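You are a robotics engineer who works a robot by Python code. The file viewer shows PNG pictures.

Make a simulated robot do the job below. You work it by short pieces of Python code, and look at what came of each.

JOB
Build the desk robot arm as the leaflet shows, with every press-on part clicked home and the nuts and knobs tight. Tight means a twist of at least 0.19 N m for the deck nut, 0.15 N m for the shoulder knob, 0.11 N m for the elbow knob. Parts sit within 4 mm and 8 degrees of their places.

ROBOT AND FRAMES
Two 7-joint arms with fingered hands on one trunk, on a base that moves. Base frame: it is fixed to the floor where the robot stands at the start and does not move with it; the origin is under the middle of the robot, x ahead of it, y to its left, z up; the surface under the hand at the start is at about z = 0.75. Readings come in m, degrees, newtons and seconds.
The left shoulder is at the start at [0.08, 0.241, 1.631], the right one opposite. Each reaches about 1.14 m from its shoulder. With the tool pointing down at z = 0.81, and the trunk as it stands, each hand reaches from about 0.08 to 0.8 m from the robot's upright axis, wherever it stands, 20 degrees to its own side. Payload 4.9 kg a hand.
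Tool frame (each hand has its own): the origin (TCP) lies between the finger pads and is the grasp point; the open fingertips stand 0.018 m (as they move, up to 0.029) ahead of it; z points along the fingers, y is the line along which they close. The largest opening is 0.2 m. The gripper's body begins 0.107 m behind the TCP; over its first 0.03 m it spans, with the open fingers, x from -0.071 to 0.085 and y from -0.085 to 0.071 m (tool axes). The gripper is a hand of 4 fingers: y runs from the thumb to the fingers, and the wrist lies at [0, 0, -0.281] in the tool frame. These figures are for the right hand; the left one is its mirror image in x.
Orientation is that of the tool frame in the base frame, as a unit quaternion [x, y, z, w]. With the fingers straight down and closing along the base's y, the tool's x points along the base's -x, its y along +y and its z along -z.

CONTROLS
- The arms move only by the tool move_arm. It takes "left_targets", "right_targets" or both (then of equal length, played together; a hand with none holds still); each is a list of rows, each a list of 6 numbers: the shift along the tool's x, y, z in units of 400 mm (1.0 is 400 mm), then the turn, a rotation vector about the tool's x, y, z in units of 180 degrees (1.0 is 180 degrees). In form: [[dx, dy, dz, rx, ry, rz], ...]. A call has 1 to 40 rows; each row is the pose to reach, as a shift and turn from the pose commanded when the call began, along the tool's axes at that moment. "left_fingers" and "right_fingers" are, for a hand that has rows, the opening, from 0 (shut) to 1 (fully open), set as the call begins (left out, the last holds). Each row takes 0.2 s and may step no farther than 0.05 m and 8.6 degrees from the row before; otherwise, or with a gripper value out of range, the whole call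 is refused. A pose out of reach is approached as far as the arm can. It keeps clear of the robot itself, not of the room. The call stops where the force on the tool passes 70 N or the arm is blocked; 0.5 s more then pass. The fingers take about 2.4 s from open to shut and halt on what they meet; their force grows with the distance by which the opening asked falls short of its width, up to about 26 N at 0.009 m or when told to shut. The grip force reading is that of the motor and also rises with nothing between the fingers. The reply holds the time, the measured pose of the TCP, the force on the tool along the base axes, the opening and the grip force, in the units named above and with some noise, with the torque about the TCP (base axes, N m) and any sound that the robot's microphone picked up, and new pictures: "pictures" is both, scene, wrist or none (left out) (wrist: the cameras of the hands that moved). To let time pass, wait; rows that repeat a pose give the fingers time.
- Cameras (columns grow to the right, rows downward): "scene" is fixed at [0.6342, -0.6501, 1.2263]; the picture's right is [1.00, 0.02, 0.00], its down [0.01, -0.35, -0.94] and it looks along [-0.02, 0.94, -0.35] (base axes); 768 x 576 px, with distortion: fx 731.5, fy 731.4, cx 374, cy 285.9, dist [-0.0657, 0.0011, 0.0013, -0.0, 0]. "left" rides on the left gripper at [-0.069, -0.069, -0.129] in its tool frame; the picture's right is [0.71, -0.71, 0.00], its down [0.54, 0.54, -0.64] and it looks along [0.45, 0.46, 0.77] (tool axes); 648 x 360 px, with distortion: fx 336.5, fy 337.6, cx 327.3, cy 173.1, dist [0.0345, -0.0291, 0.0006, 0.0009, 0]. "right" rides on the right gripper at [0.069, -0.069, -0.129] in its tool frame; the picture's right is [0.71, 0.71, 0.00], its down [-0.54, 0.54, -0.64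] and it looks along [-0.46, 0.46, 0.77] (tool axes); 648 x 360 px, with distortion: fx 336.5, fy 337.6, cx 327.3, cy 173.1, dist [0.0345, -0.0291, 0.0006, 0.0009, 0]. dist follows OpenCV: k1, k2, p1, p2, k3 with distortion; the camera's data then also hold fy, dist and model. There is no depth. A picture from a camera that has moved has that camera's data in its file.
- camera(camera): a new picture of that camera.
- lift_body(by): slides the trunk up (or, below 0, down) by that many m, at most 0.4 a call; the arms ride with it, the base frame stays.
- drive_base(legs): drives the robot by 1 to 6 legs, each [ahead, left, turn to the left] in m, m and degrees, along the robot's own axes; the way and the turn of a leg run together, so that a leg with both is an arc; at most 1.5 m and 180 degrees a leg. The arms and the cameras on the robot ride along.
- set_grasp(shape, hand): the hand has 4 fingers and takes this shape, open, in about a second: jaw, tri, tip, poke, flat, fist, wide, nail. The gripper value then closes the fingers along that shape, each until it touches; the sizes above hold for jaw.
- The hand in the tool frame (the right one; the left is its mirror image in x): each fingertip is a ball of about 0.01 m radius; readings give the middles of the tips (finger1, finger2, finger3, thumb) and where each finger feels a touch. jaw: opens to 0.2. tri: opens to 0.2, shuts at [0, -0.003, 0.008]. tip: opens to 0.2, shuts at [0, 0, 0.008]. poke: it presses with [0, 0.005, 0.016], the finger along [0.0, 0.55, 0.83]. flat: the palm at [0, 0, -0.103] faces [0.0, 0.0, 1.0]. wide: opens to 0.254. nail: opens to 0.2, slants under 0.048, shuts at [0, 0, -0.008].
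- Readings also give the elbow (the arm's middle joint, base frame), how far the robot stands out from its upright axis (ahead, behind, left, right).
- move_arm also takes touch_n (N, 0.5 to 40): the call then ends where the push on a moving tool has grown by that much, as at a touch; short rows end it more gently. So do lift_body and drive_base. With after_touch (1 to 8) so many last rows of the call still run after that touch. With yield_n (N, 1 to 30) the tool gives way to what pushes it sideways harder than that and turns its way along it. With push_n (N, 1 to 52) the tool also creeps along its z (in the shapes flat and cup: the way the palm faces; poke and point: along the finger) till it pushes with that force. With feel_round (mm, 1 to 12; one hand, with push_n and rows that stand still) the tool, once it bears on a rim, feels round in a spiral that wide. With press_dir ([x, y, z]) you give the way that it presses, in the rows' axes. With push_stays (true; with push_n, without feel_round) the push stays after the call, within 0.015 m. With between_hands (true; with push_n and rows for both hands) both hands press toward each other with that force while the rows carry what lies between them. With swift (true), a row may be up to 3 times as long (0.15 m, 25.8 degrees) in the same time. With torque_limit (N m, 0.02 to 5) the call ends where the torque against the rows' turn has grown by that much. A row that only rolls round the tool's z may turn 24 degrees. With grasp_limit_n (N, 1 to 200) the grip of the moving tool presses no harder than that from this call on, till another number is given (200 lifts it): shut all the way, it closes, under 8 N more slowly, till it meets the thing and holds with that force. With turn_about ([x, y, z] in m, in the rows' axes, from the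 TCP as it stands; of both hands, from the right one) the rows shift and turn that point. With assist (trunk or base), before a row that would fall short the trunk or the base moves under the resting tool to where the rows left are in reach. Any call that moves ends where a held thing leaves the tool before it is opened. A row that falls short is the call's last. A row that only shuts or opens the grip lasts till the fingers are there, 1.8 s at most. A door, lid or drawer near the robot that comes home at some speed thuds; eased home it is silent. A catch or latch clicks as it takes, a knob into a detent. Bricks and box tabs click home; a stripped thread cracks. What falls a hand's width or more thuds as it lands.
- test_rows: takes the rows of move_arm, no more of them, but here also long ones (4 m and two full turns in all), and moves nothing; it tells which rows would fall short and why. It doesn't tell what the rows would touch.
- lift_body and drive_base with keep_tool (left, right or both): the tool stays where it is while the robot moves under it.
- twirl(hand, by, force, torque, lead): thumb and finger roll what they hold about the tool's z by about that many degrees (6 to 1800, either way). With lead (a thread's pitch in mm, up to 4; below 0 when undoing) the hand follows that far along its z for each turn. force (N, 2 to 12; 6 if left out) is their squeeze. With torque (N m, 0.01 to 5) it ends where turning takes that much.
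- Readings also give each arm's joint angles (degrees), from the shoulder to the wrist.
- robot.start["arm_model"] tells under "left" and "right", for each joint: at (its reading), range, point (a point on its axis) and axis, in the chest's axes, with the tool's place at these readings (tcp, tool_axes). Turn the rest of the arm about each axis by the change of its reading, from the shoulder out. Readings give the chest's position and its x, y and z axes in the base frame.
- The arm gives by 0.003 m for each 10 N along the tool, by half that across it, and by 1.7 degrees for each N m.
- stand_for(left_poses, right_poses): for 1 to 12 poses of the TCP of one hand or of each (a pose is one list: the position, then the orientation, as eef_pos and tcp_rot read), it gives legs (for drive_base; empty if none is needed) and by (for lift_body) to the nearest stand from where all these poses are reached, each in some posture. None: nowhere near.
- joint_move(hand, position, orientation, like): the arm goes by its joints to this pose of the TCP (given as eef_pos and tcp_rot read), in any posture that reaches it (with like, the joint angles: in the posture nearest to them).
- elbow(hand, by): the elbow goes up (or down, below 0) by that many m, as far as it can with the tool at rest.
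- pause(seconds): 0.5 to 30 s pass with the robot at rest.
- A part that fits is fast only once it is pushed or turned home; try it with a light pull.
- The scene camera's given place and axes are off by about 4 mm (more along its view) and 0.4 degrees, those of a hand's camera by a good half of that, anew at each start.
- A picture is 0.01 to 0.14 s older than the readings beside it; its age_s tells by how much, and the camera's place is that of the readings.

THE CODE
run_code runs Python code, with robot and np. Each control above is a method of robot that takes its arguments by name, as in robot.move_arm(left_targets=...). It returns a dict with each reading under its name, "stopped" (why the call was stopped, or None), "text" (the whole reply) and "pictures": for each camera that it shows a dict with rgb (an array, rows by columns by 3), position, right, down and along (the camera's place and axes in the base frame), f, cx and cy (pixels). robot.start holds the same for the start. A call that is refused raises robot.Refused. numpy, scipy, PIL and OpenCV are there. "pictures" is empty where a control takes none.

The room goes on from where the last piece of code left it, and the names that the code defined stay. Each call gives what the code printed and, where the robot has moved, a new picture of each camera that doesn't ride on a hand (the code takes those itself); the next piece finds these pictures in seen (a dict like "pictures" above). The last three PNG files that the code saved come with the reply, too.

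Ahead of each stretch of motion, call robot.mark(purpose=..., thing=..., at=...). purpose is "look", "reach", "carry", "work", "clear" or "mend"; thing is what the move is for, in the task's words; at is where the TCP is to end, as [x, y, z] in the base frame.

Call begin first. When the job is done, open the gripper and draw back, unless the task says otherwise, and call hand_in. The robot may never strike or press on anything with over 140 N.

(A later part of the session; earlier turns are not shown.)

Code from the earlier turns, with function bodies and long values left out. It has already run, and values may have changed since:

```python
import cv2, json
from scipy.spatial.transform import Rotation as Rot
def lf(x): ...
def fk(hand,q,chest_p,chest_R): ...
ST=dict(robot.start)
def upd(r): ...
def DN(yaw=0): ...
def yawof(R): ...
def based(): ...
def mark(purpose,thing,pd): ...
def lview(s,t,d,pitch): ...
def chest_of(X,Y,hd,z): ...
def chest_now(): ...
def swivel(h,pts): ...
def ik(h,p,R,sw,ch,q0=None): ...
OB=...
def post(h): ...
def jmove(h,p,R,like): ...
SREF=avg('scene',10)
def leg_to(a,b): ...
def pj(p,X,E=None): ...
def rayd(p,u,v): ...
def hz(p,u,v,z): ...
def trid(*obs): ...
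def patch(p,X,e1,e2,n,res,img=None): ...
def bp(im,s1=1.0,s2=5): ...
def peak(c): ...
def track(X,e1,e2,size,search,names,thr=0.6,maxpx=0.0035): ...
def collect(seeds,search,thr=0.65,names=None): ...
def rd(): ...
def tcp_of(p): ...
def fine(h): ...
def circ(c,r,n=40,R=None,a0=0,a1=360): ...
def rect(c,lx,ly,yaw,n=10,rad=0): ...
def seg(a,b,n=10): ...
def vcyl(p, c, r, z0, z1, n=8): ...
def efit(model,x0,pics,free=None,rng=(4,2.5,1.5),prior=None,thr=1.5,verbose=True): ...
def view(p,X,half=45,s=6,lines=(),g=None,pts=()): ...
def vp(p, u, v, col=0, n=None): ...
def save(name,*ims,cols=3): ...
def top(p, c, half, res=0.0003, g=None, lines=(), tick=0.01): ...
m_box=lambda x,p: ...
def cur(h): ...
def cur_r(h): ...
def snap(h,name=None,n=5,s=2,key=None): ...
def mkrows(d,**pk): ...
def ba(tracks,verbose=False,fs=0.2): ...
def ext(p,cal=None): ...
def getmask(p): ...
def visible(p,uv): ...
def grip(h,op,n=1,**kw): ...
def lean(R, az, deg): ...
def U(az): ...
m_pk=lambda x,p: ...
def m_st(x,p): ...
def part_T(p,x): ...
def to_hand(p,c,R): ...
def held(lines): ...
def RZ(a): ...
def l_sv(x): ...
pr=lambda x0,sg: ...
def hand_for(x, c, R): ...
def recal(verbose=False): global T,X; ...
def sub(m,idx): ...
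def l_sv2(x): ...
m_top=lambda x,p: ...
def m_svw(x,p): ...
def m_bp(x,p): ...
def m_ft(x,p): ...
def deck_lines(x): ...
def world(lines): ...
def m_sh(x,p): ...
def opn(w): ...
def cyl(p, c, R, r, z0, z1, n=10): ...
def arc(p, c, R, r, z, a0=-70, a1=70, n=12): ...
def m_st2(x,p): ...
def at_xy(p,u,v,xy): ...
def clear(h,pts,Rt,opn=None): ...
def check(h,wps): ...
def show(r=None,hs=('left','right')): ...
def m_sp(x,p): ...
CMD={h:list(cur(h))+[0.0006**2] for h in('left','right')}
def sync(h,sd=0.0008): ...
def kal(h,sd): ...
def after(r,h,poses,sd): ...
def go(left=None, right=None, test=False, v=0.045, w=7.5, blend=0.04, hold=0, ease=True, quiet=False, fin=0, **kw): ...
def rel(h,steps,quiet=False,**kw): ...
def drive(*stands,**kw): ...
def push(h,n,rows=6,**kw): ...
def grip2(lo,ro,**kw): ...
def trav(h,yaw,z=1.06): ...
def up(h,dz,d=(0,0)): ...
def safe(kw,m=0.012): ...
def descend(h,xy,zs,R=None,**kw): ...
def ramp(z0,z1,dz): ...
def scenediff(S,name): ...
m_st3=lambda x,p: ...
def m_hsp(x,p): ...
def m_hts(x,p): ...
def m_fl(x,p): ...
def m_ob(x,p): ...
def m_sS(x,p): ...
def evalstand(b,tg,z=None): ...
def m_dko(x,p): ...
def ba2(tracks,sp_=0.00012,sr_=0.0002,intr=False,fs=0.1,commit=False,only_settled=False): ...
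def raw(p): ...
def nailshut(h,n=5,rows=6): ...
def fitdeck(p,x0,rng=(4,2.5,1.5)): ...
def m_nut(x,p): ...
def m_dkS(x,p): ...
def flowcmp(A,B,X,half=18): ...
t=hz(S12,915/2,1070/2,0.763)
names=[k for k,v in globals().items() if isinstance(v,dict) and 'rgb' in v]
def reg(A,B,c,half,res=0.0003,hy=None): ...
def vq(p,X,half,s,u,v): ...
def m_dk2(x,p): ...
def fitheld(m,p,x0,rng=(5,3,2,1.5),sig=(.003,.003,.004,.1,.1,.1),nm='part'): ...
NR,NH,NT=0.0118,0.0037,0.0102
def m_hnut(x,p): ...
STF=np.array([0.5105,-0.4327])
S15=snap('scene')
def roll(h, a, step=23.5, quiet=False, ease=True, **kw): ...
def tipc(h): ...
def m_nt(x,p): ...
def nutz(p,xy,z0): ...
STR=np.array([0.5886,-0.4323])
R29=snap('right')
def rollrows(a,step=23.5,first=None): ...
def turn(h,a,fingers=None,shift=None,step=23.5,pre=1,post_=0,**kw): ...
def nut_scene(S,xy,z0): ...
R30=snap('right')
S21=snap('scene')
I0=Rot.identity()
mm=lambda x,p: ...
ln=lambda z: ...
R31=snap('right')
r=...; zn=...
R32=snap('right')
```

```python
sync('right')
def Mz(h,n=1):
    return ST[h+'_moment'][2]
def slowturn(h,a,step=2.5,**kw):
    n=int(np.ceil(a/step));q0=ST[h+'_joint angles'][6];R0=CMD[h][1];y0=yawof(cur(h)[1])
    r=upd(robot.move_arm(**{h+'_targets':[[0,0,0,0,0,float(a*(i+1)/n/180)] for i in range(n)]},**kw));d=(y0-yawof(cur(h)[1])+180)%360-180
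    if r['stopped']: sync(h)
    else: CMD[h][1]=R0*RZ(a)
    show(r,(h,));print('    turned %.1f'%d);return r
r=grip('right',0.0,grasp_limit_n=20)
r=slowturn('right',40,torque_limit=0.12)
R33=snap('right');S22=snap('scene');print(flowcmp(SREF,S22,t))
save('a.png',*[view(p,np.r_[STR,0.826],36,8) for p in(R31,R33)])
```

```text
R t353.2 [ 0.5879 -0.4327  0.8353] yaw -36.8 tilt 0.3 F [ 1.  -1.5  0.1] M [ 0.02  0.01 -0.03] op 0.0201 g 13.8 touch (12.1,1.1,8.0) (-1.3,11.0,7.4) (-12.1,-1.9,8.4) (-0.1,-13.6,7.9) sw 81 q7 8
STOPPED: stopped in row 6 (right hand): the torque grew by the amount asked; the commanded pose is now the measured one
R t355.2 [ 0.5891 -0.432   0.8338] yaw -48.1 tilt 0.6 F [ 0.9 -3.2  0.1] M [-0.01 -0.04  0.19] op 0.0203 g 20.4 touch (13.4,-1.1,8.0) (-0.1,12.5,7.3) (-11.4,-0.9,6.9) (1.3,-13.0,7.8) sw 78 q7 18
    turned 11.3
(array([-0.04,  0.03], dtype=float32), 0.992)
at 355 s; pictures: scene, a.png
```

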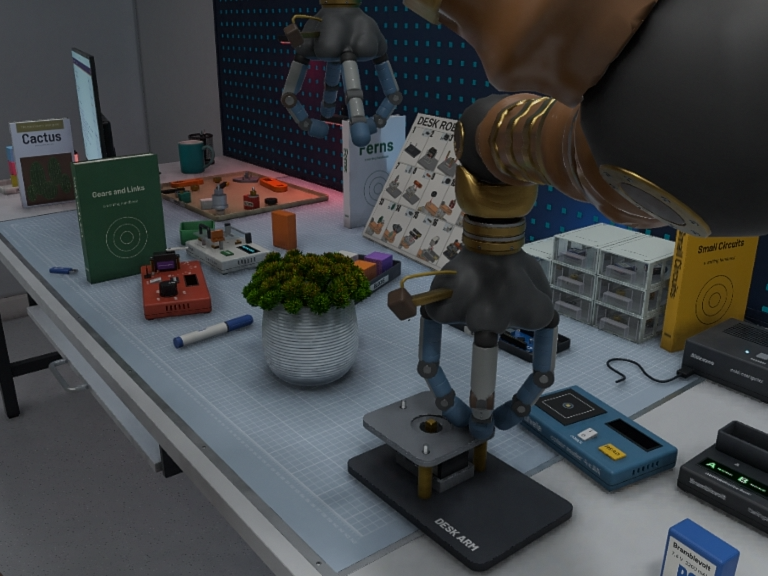

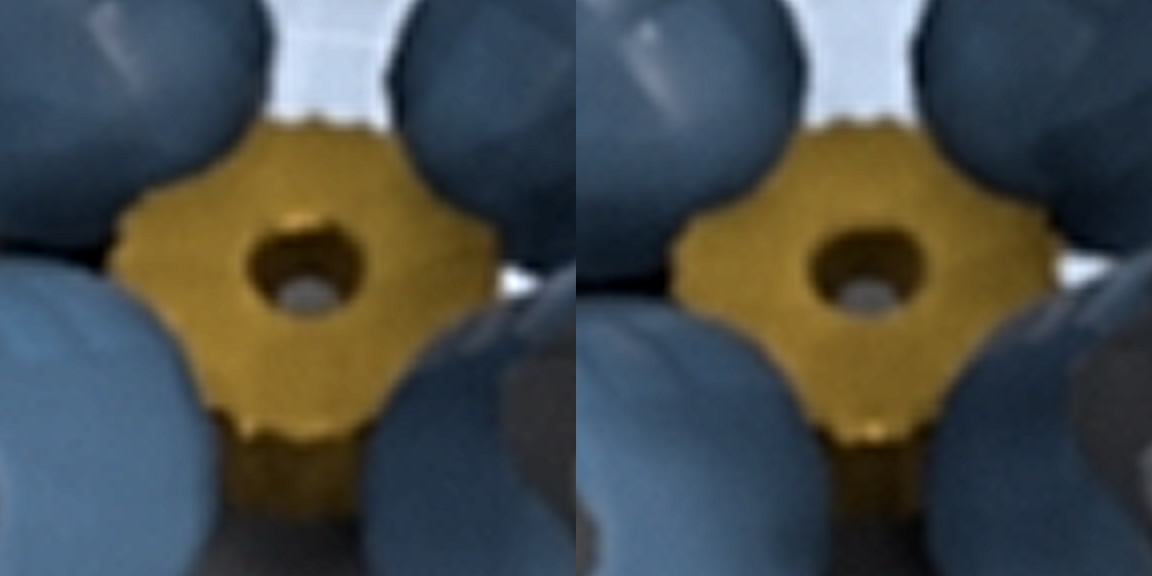

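```python
ims=[]
for nm in ['L2','L3','L4']:
    p=globals()[nm];ims.append(cv2.resize(np.ascontiguousarray(p['rgb'][::-1,::-1]),None,fx=1.5,fy=1.5,interpolation=cv2.INTER_CUBIC))
save('a.png',*ims,cols=2)
ims=[]
for nm in names:
    p=globals()[nm]
    try: o=ext(p)[1]
    except: continue
    for c in [(0.8866,0.9313,0.762),(0.913,1.034,0.762),(1.012,1.094,0.762)]:
        c=np.array(c);u=pj(p,c[None])[0];d=np.linalg.norm(o-c);el=np.degrees(np.arcsin((o[2]-c[2])/d))
        if 'cam' in p and 15<u[0]<630 and 15<u[1]<345 and d<0.36 and el<52:
            im=view(p,c,8/d*1.0,300*d/16);im=cv2.resize(im,(300,300));cv2.putText(im,'%s el%d'%(nm,el),(5,20),0,.6,(255,255,0),1);ims.append(im)
print(len(ims));save('b.png',*ims[:24],cols=6)
```

```text
37
at 355 s; pictures: a.png, b.png
```

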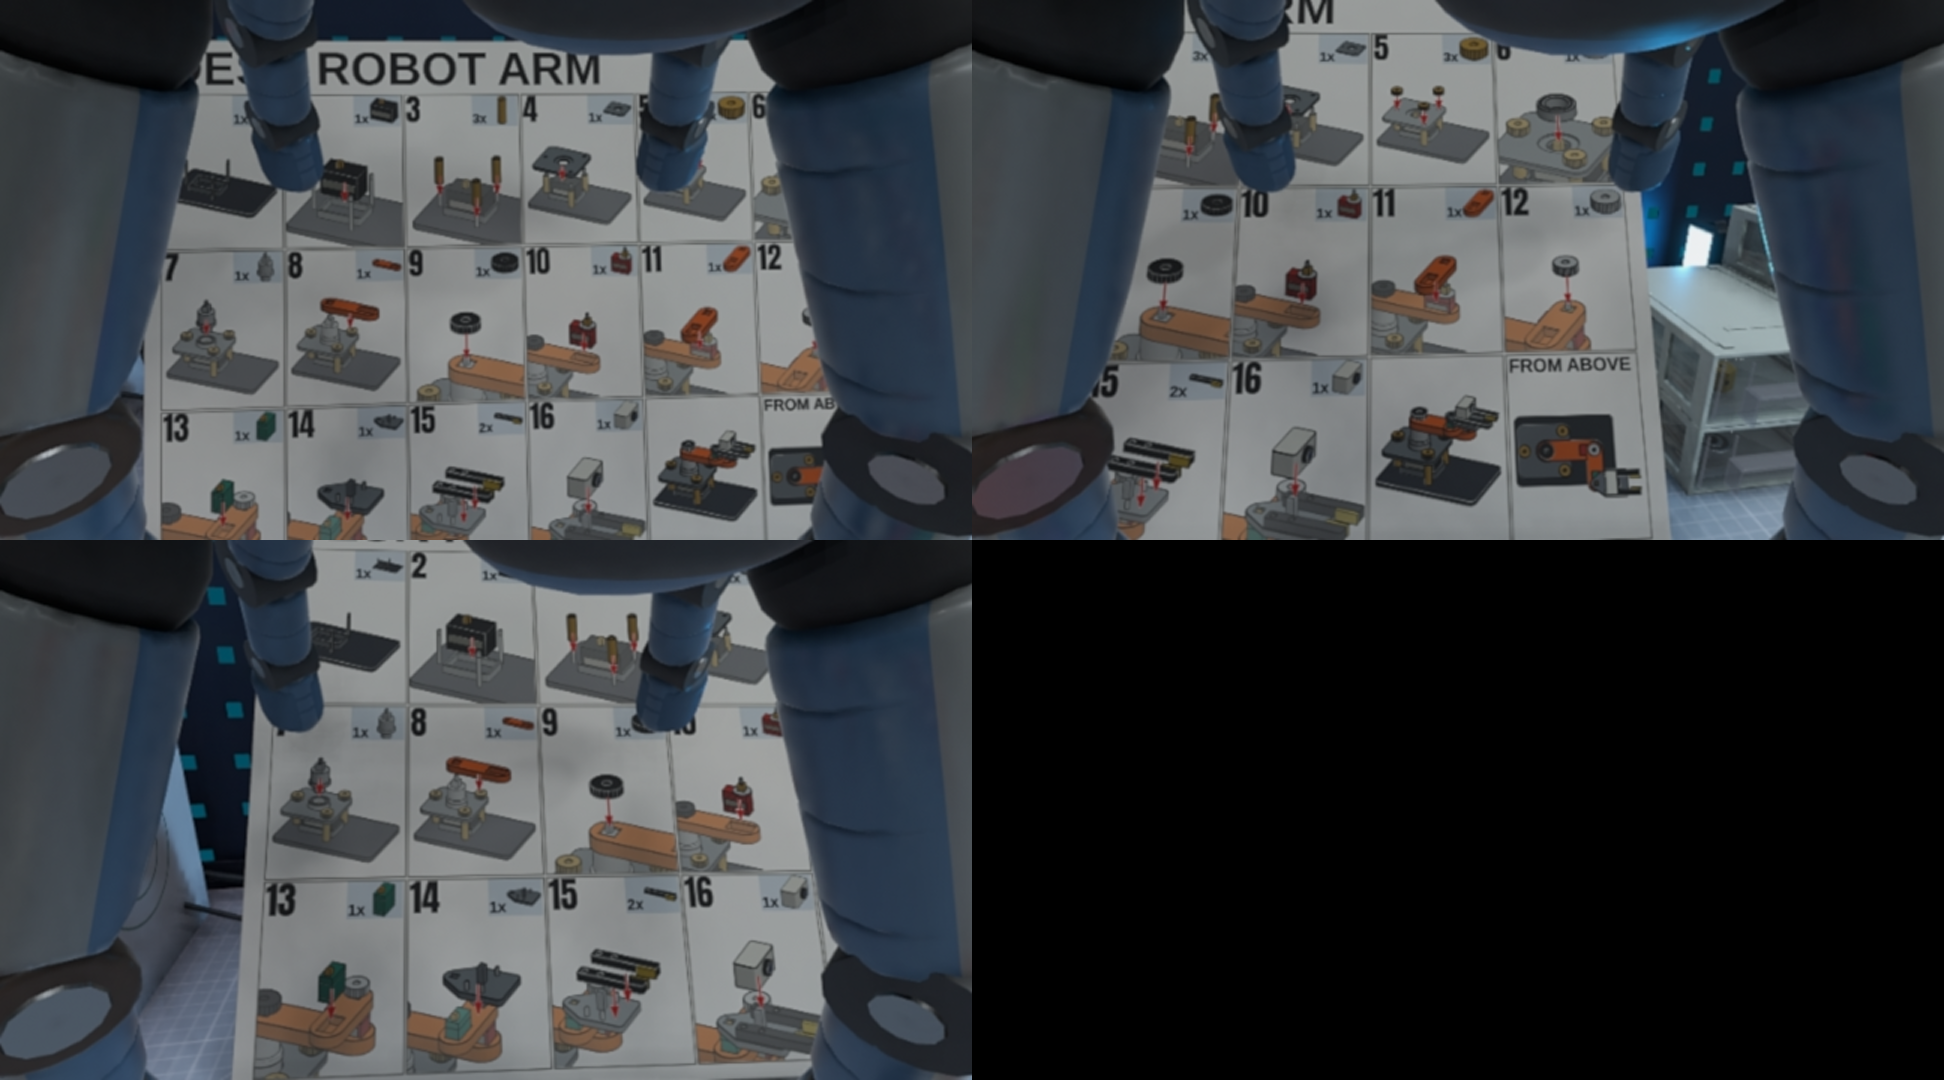

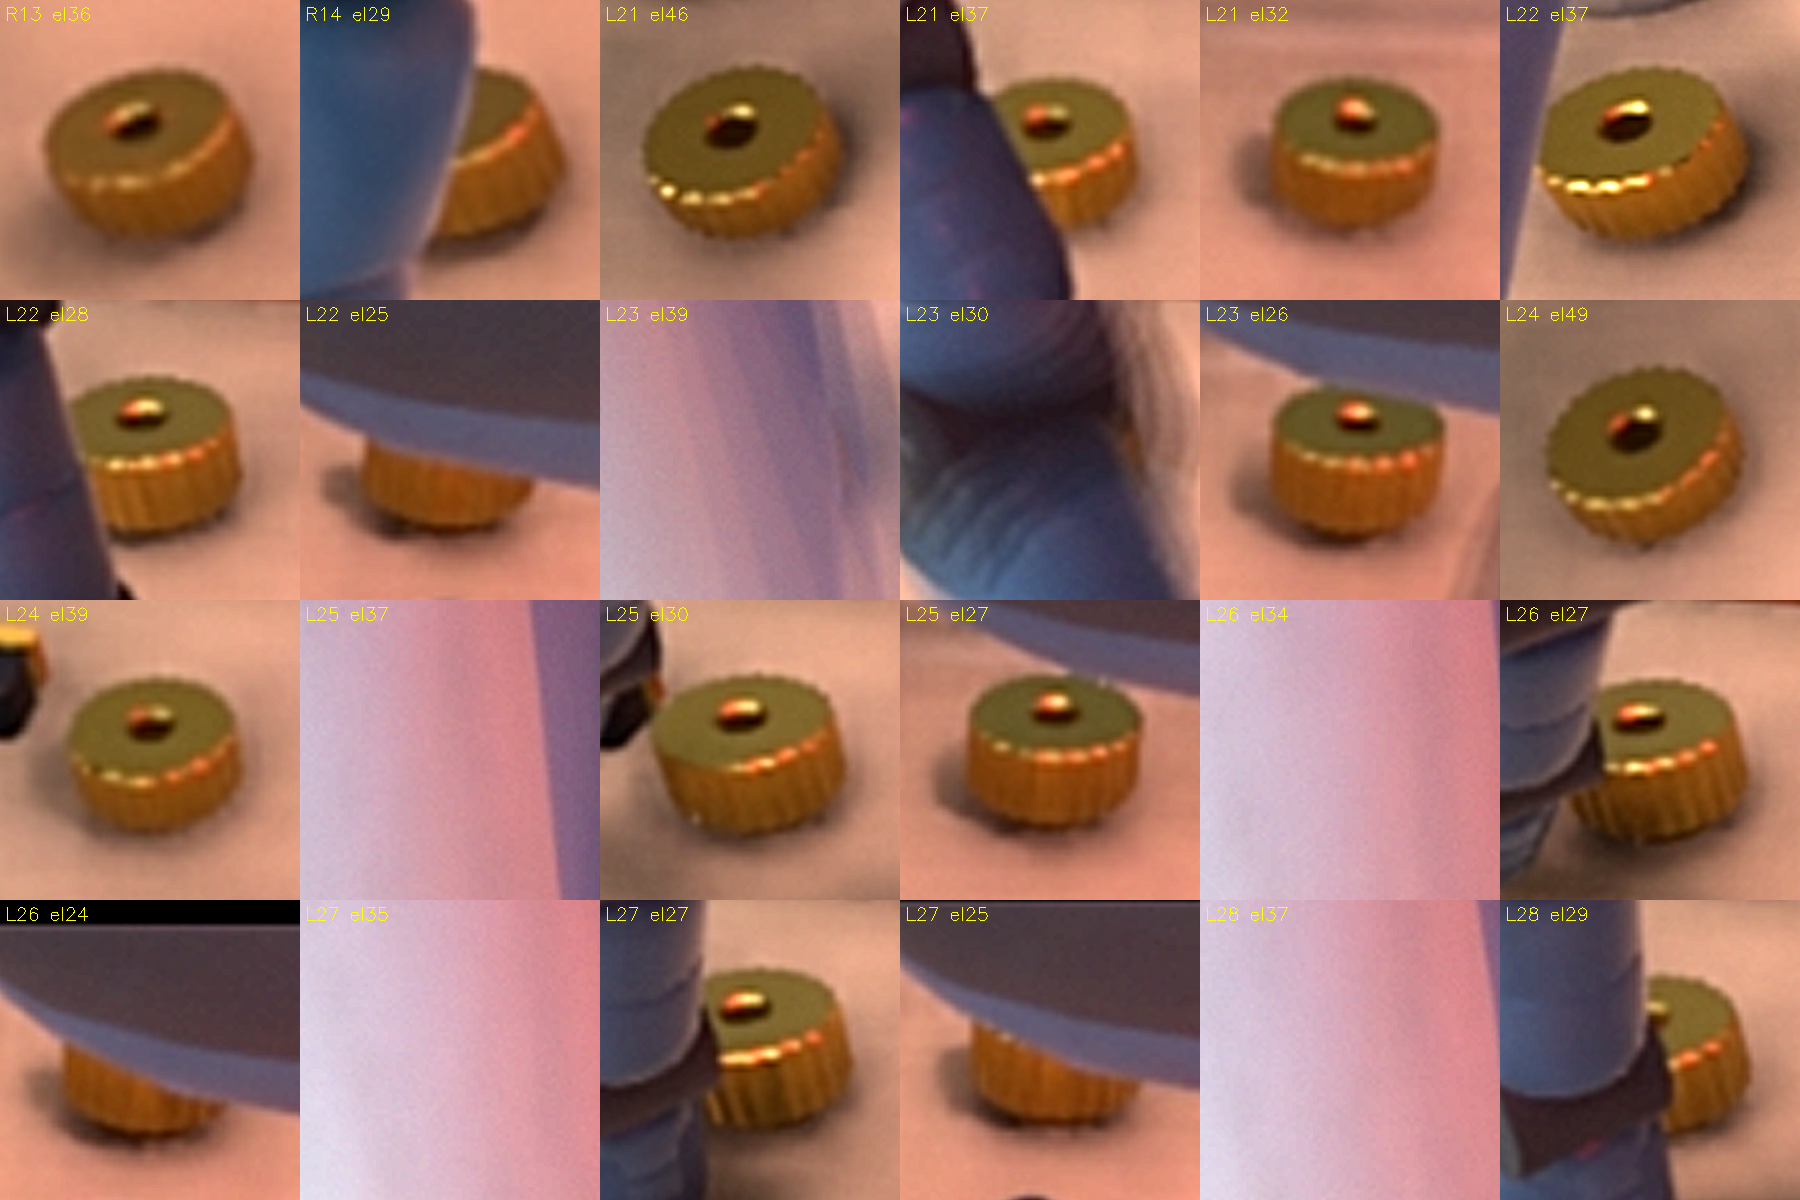

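```python
r=slowturn('right',30,step=2,torque_limit=0.08,right_fingers=0.0,grasp_limit_n=26)
ms=[]
for i in range(3):
    r=upd(robot.pause(seconds=0.5));ms.append(ST['right_moment'][2])
print(ms,[k for k in r if 'mean' in k])
R34=snap('right');S23=snap('scene');print(flowcmp(SREF,S23,t))
save('a.png',*[view(p,np.r_[STR,0.826],36,8) for p in(R33,R34)])
```

```text
STOPPED: stopped in row 3 (right hand): the torque grew by the amount asked; the commanded pose is now the measured one
R t356.2 [ 0.5879 -0.4329  0.8331] yaw -49.6 tilt 0.6 F [ 1.4 -2.1  0. ] M [ 0.02 -0.01  0.23] op 0.0208 g 26.1 touch (12.6,-1.2,8.2) (0.5,12.6,7.3) (-11.8,-0.7,6.9) (0.1,-12.7,6.6) sw 78 q7 19
    turned 1.5
[0.3, 0.27, 0.36] ['left_mean force', 'right_mean force']
(array([-0.06,  0.02], dtype=float32), 0.993)
at 358 s; pictures: scene, a.png
```

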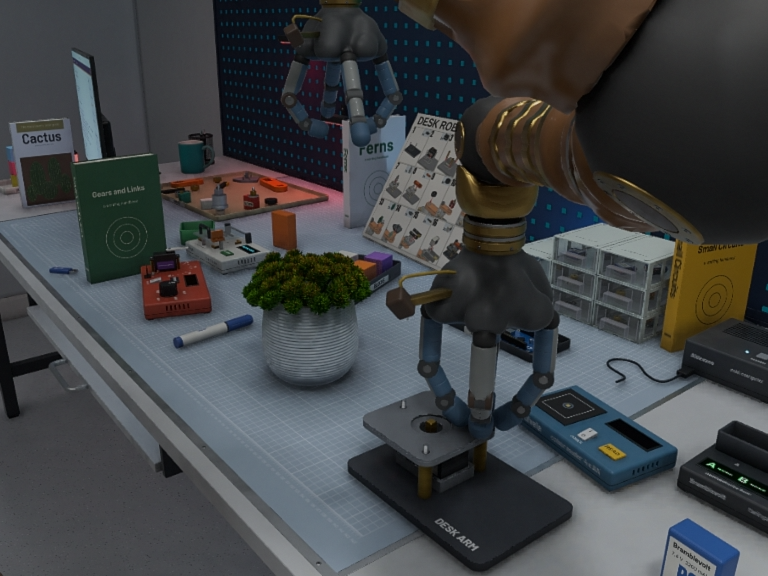

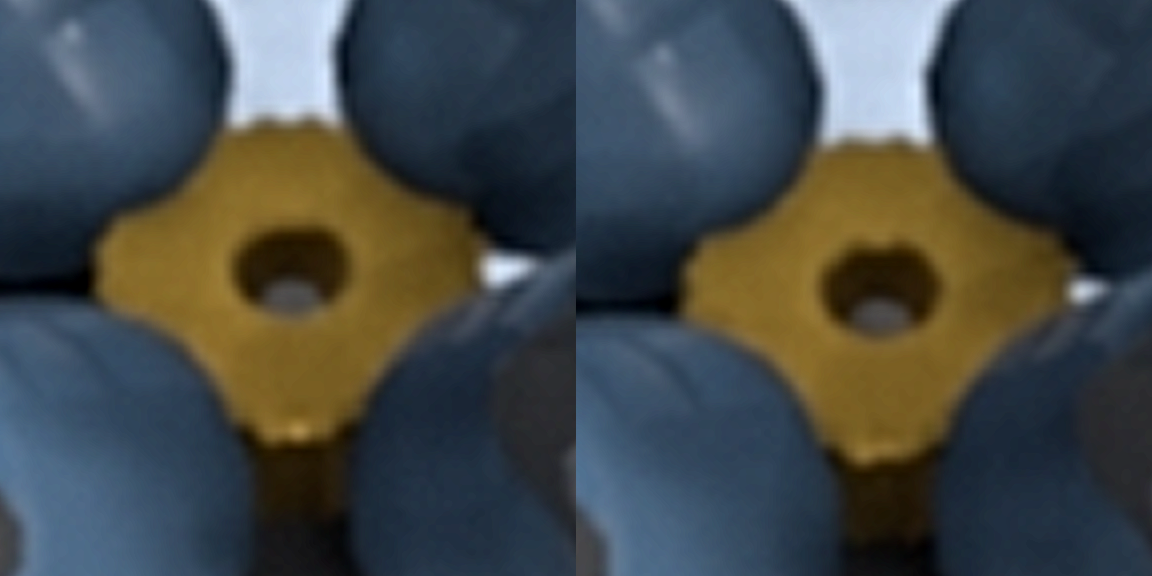

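```python
mark('clear','deck nut',np.r_[STR,0.88])
r=grip('right',opn(0.034))
sync('right')
for nm in ['L21','L24','L28','L31','L32','L33','R17','R18','R19','R20','R21']:
    p=globals()[nm];print(nm,ext(p)[1].round(3))
ims=[top(globals()[nm],(0.95,1.02,0.765),0.15,0.0005,tick=0.01) for nm in ['L24','L31','L33','R19','R20','R21']]
save('a.png',*ims)
```

```text
R t359.1 [ 0.5889 -0.4315  0.8345] yaw -50.0 tilt 0.7 F [ 0.5 -0.7  0.1] M [ 0.04  0.   -0.01] op 0.0339 g 0.1  sw 77 q7 20
L21 [1.007 0.795 0.956]
L24 [1.006 0.797 0.969]
L28 [1.029 0.824 0.899]
L31 [1.    0.787 0.974]
L32 [0.816 1.187 1.177]
L33 [0.638 0.062 1.178]
R17 [0.764 0.568 1.18 ]
R18 [0.765 0.568 1.181]
R19 [0.765 0.568 1.181]
R20 [0.8   0.887 0.933]
R21 [0.801 0.886 0.89 ]
at 359 s; pictures: scene, a.png
```

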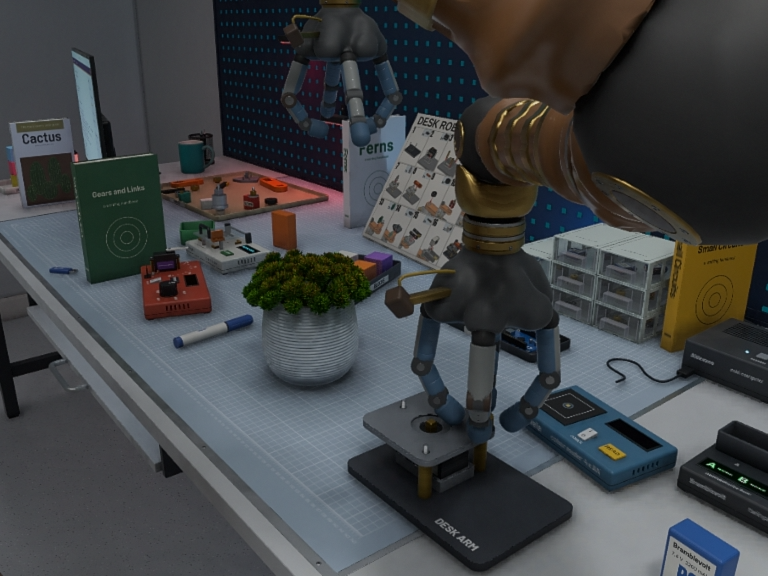

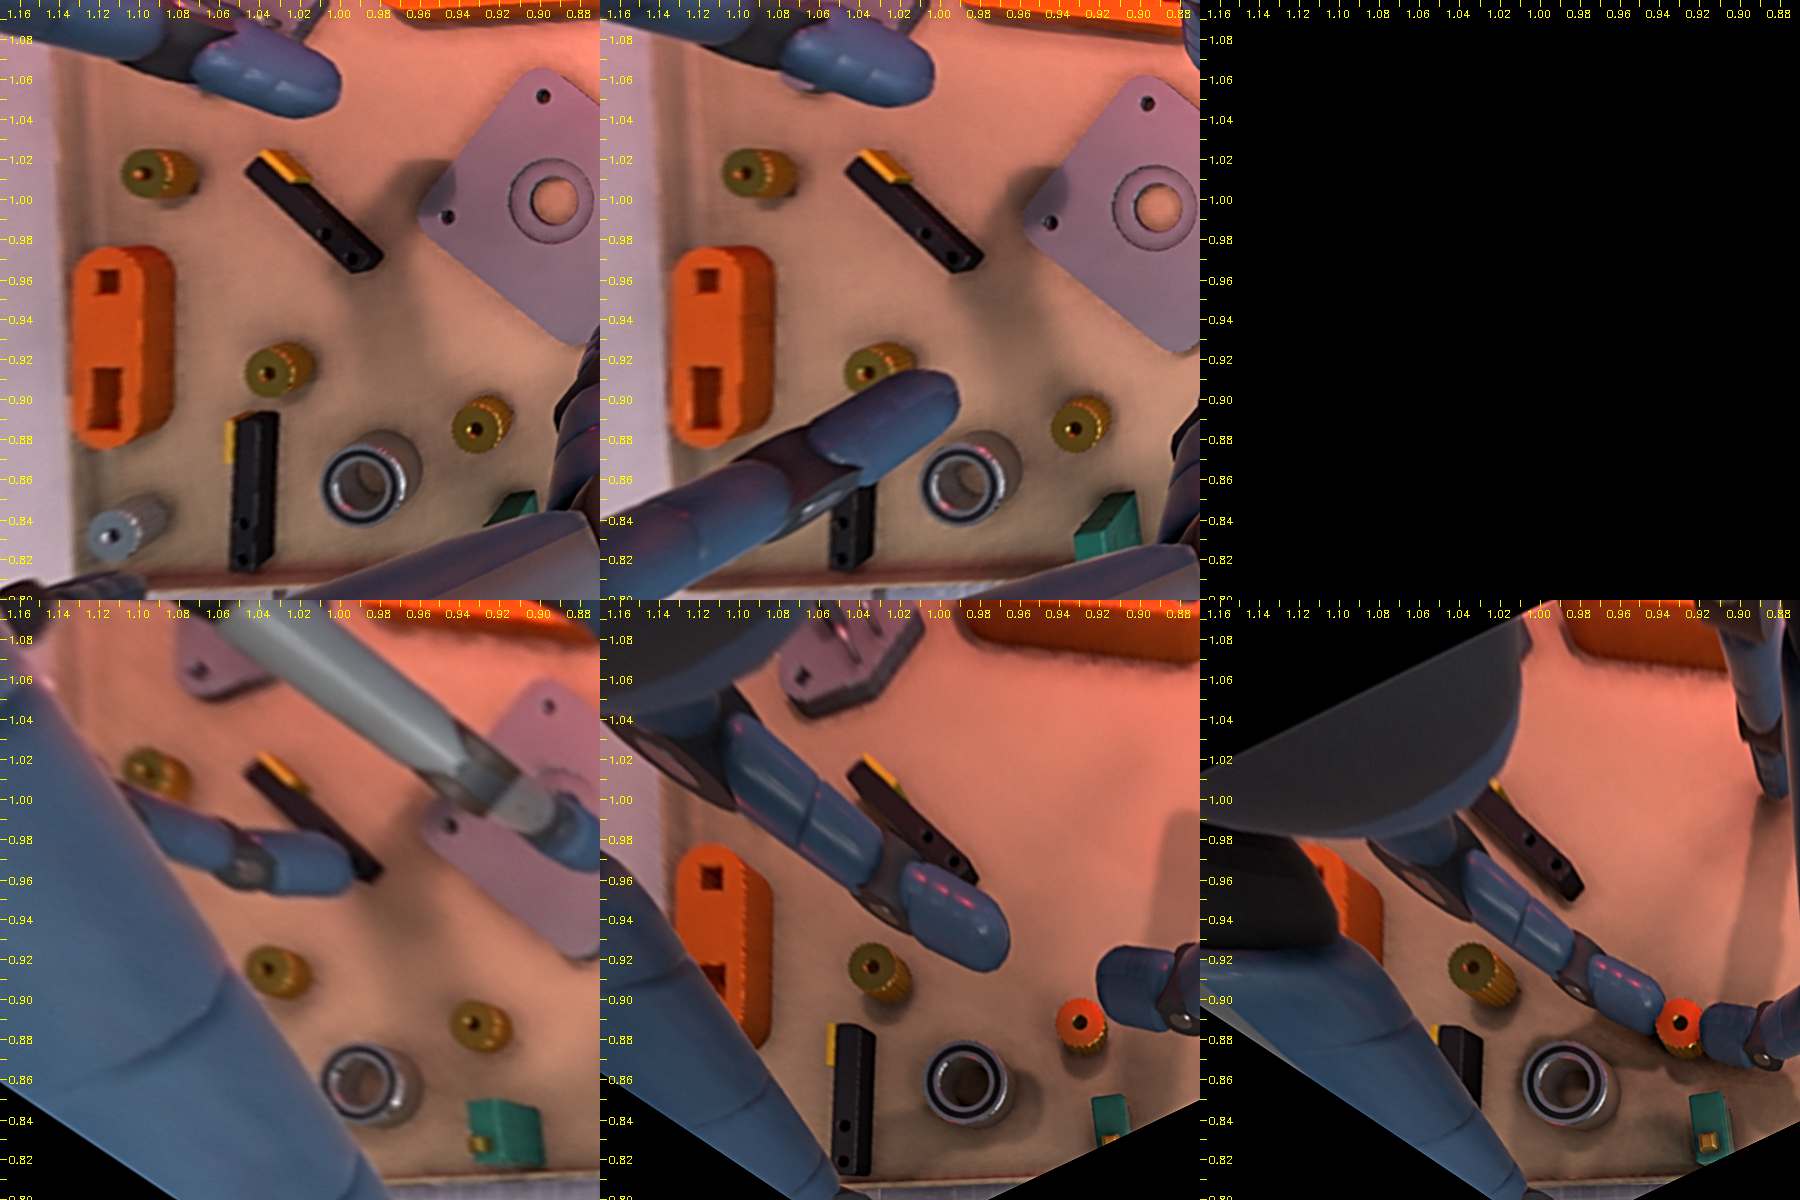

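```python
N2=np.array([0.914,1.032,0.7669]);N3p=np.array([1.013,1.092,0.7669])
for b in [(0.275,0.92,-5),(0.28,1.0,-3),(0.275,0.95,-8),(0.275,0.96,0)]:
    print(b)
    for o in evalstand(b,[('right',(0.914,1.032,0.775),25),('right',(0.914,1.032,0.775),-65),('left',(1.013,1.092,0.775),-50),('left',(1.013,1.092,0.775),-140)]): print('   ',o)
print(OB); print(based())
```

```text
(0.275, 0.92, -5)
    ('r', 'e0.0 q4 62 q7 -50', ('monitor', 0.023, 0.023))
    ('r', 'e0.0 q4 62 q7 39', ('monitor', 0.023, 0.023))
    ('l', 'e0.0 q4 72 q7 89', ('mug', 0.056, 0.128))
    ('l', 'e0.0 q4 72 q7 0', ('mug', 0.047, 0.128))
(0.28, 1.0, -3)
    ('r', 'e0.0 q4 75 q7 -50', ('monitor', 0.017, 0.017))
    ('r', 'e0.0 q4 75 q7 39', ('monitor', 0.017, 0.017))
    ('l', 'e0.0 q4 68 q7 94', ('mug', 0.056, 0.149))
    ('l', 'e0.0 q4 68 q7 4', ('mug', 0.047, 0.149))
(0.275, 0.95, -8)
    ('r', 'e0.0 q4 63 q7 -52', ('monitor', 0.015, 0.015))
    ('r', 'e0.0 q4 63 q7 37', ('monitor', 0.015, 0.015))
    ('l', 'e0.0 q4 74 q7 93', ('mug', 0.056, 0.139))
    ('l', 'e0.0 q4 74 q7 3', ('mug', 0.047, 0.139))
(0.275, 0.96, 0)
    ('r', 'e0.0 q4 72 q7 -48', ('monitor', 0.024, 0.024))
    ('r', 'e0.0 q4 72 q7 41', ('monitor', 0.024, 0.024))
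    ('l', 'e0.0 q4 66 q7 89', ('mug', 0.056, 0.126))
    ('l', 'e0.0 q4 66 q7 0', ('mug', 0.047, 0.126))
{'monitor': ((0.6, 0.885, 0.96), (0.03, 0.285, 0.208), -12), 'green': ((0.525, 0.485, 0.865), (0.095, 0.045, 0.118), 0), 'cactus': ((0.57, 1.2, 0.86), (0.1, 0.06, 0.12), 0), 'wall': ((1.343, 0.5, 1.2), (0.1, 2, 0.6), 0), 'bar1': ((1.215, 0.72, 0.975), (0.04, 0.055, 0.017), 0), 'bar2': ((1.215, 0.92, 1.165), (0.04, 0.085, 0.025), 0), 'ferns': ((1.13, 0.49, 0.875), (0.11, 0.05, 0.128), 0), 'leaflet': ((1.13, 0.19, 0.885), (0.1, 0.24, 0.14), -7), 'plant': ((0.6, -0.08, 0.84), (0.085, 0.085, 0.09), 0), 'mug': ((1.04, 1.285, 0.8), (0.06, 0.045, 0.055), 0), 'lamp': ((0.66, 1.24, 0.8), (0.03, 0.03, 0.07), 0), 'orange': ((0.86, 0.42, 0.79), (0.03, 0.03, 0.045), 0), 'pens': ((1.13, 1.42, 0.8), (0.045, 0.045, 0.07), 0), 'yellow': ((1.13, -0.37, 0.86), (0.1, 0.035, 0.115), 0), 'drawers': ((1.14, -0.16, 0.81), (0.11, 0.17, 0.065), 0)}
[  0.1057  -0.1975 -13.5454]
at 359 s; pictures: none, as the robot has not moved
```

```python
wr=[up('right',0.06),trav('right',25)];wl=[trav('left',-140)]
safe(dict(right=wr,left=wl))
mark('clear','deck nut',wr[-1][0])
go(right=wr,left=wl,right_fingers=opn(0.032))
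r=upd(robot.set_grasp(shape='jaw',hand='left'));sync('left')
for b in [(0.275,0.92,-5),(0.275,0.96,0),(0.275,0.93,2)]:
    print(b)
    for o in evalstand(b,[('right',(0.914,1.032,0.775),25),('left',(1.013,1.092,0.775),-140)]): print('   ',o)
S24=snap('scene');save('a.png',view(S24,(0.56,-0.41,0.81),70,8))
```

```text
check right ('plant', 0.209) monitor 0.969 ikerr 0.00 q [ 40  74 -90 111  76 -96 -59]
 check left ('plant', 0.104) monitor 0.33 ikerr 0.00 q [  67   97 -107  122   87  -72   18]
14 every row is in reach
L t363.0 [0.7203 0.0087 1.0573] yaw -139.9 tilt 0.3 F [0.5 0.3 0.2] M [ 0.02  0.02 -0.02] op 0.0401 g 0.0  sw 106 q7 19
R t363.0 [ 0.6773 -0.454   1.0593] yaw 25.1 tilt 0.3 F [-1.   0.   0.4] M [-0.04  0.    0.01] op 0.0321 g 0.0  sw 89 q7 -57
   err [[-0.3, 0.5, -2.7], [-0.0, -1.0, -0.7]]
(0.275, 0.92, -5)
    ('r', 'e0.0 q4 62 q7 -48', ('monitor', 0.052, 0.052))
    ('l', 'e0.0 q4 72 q7 0', ('mug', 0.062, 0.128))
(0.275, 0.96, 0)
    ('r', 'e0.0 q4 72 q7 -44', ('monitor', 0.058, 0.058))
    ('l', 'e0.0 q4 66 q7 0', ('mug', 0.062, 0.126))
(0.275, 0.93, 2)
    ('r', 'e0.0 q4 71 q7 -43', ('monitor', 0.064, 0.064))
    ('l', 'e0.0 q4 64 q7 -3', ('mug', 0.062, 0.112))
at 364 s; pictures: scene, a.png
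```

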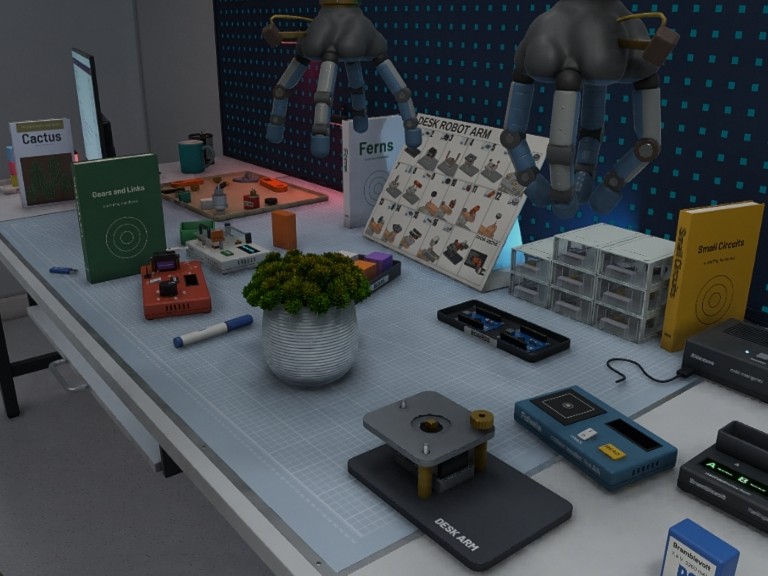

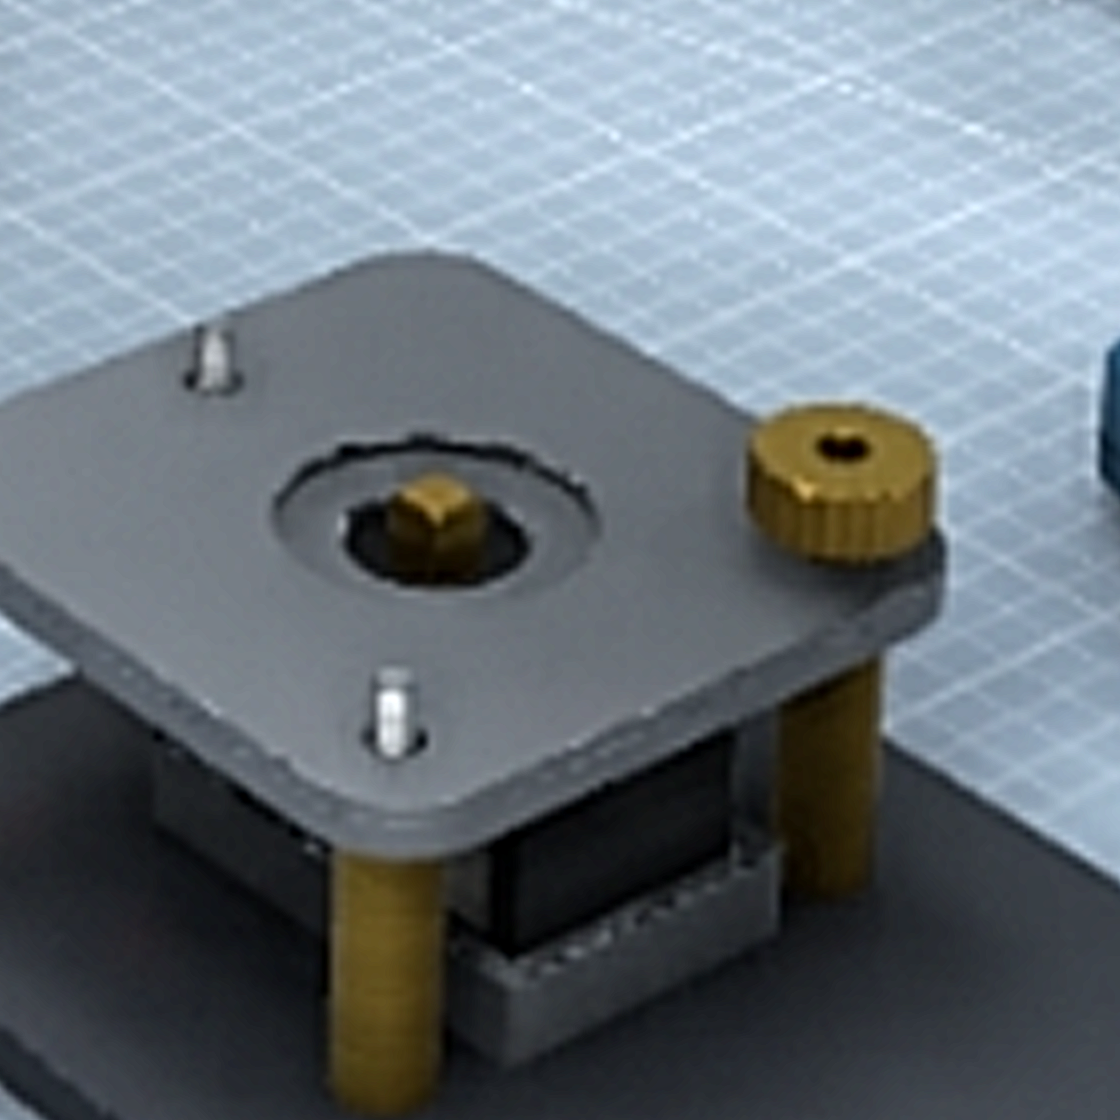

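```python
def dtest(*stands):
    a=based();worst=('',9,9)
    for b in stands:
        for t_ in np.linspace(0,1,25):
            c=chest_of(*(np.array(a)*(1-t_)+np.array(b)*t_),ST['chest position'][2])
            for h in('left','right'):
                x=clear(h,*fk(h,ST[h+'_joint angles'],*c))
                if x[1]<worst[1]: worst=x+(h,round(t_,2))
        a=b
    return worst
print(dtest((0.27,0.94,0)),dtest((0.25,0.1,-15),(0.27,0.94,0)),dtest((0.27,0.94,-3)))
```

```text
('monitor', 0.01, 0.01, 'left', np.float64(0.92)) ('monitor', 0.022, 0.022, 'left', np.float64(0.88)) ('monitor', 0.023, 0.023, 'left', np.float64(0.92))
at 364 s; pictures: none, as the robot has not moved
```

```python
def brel(o,yaw,z=1.06):
    b=based();o=RZ(b[2]).apply([*o,0]);return (np.array([b[0]+o[0],b[1]+o[1],z]),DN(yaw))
mark('reach','deck nut',N3p+[0,0,0.008])
go(left=[brel((0.66,0.22),-153.5)],left_fingers=opn(0.032))
print(dtest((0.27,0.94,0)),ST['left_opening'])
r=drive((0.27,0.94,0))
```

```text
L t365.7 [ 0.8    -0.1379  1.0613] yaw -153.5 tilt 0.1 F [0.6 0.7 0.7] M [ 0.02 -0.01  0.02] op 0.0933 g 0.2  sw 103 q7 9
   err [[1.0, 0.3, 1.3]]
('ferns', 0.111, 0.19, 'left', np.float64(0.5)) 0.0933
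drive clearance ('plant', 0.111, 0.726)
L t372.6 [0.9052 1.1703 1.0592] yaw -138.3 tilt 0.2 F [0.5 0.1 0. ] M [0.03 0.   0.  ] op 0.0319 g 0.0  sw 103 q7 10
R t372.6 [0.8709 0.8317 1.0598] yaw 40.3 tilt 0.2 F [-0.  -0.2 -0.6] M [-0.01  0.01  0.01] op 0.0321 g 0.1  sw 89 q7 -57
base [0.251 0.933 1.455] z 1.4353
at 373 s; pictures: scene
```

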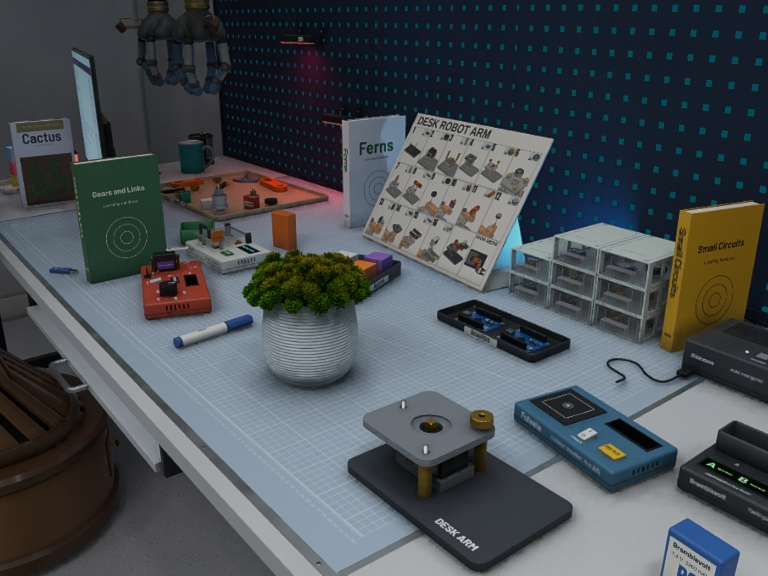

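```python
R35=snap('right')
wl=[(np.array([1.005,1.10,0.93]),DN(-140)),(np.r_[N3p[:2],0.805],DN(-140))]
safe(dict(left=wl))
go(left=wl,fin=1,hold=2)
L38=snap('left')
x=nutz(L38,N3p[:2],0.7669)
print(hz(L38,*pj(L38,x[None])[0],0.7669))
save('a.png',view(L38,N3p,110,4,lines=m_nt(x,L38)),top(R35,(0.98,0.97,0.765),0.22,0.0005))
```

```text
check left ('mug', 0.091) monitor 0.11 ikerr 0.00 q [  22   73 -115   64   85  -61   -6]
9 every row is in reach
L t375.8 [1.015  1.093  0.8072] yaw -139.9 tilt 0.2 F [ 0.1 -0.1  0.2] M [-0.02 -0.01  0.01] op 0.0319 g 0.1  sw 100 q7 -5
   err [[2.0, 1.0, 2.2]]
nut free [1.0136 1.0938 0.7664] on axis [1.0131 1.0938 0.7671]
[1.0133 1.0938 0.7669]
at 376 s; pictures: scene, a.png
```

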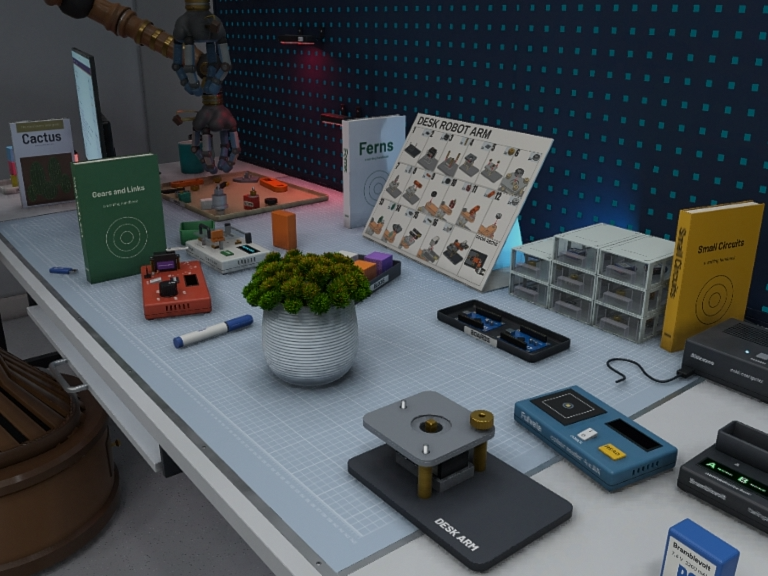

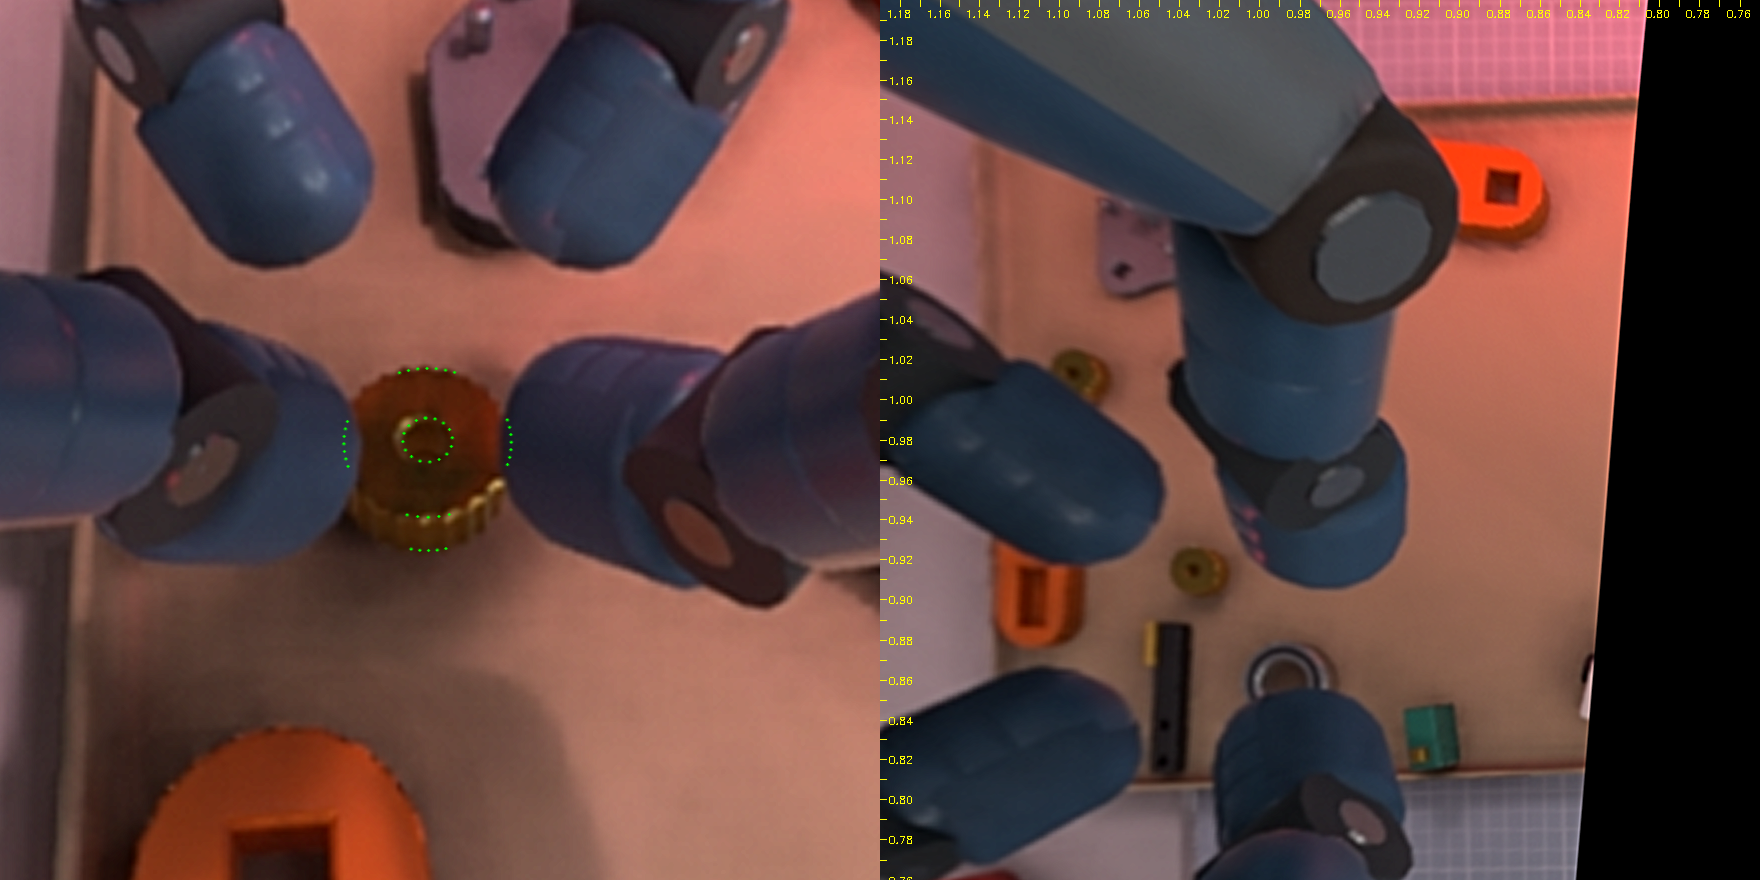

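```python
c=np.array([1.0133,1.0935])
r=descend('left',c,ramp(0.805,0.779,0.005)+[0.7765,0.775,0.7735,0.7725],touch_n=2.5)
r=grip('left',0.0,grasp_limit_n=9);print(ST['left_fingertips'])
```

```text
STOPPED: stopped in row 10 (left hand): the force on the tool changed by as much as was asked; the commanded pose now lies on the row's line, as far along as the tool got
L t378.6 [1.0132 1.0914 0.7749] yaw -139.9 tilt 0.2 F [ 0.1 -0.8  0.7] M [0.   0.02 0.01] op 0.0321 g 0.1 touch - - - (-1.2,-27.5,19.6) sw 100 q7 -6
L t379.7 [1.0133 1.0914 0.775 ] yaw -139.9 tilt 0.2 F [-0.4  0.1  1.7] M [ 0.01 -0.03 -0.01] op 0.0195 g 8.1 touch (-13.1,0.0,8.1) (-0.3,13.1,8.1) (10.8,-0.2,8.5) (-0.4,-12.2,8.6) sw 100 q7 -6
[[-0.0208, -0.0004, 0.0073], [-0.0005, 0.0197, 0.0082], [0.018, -0.0004, 0.0079], [-0.0003, -0.019, 0.0082]]
at 380 s; pictures: scene
```

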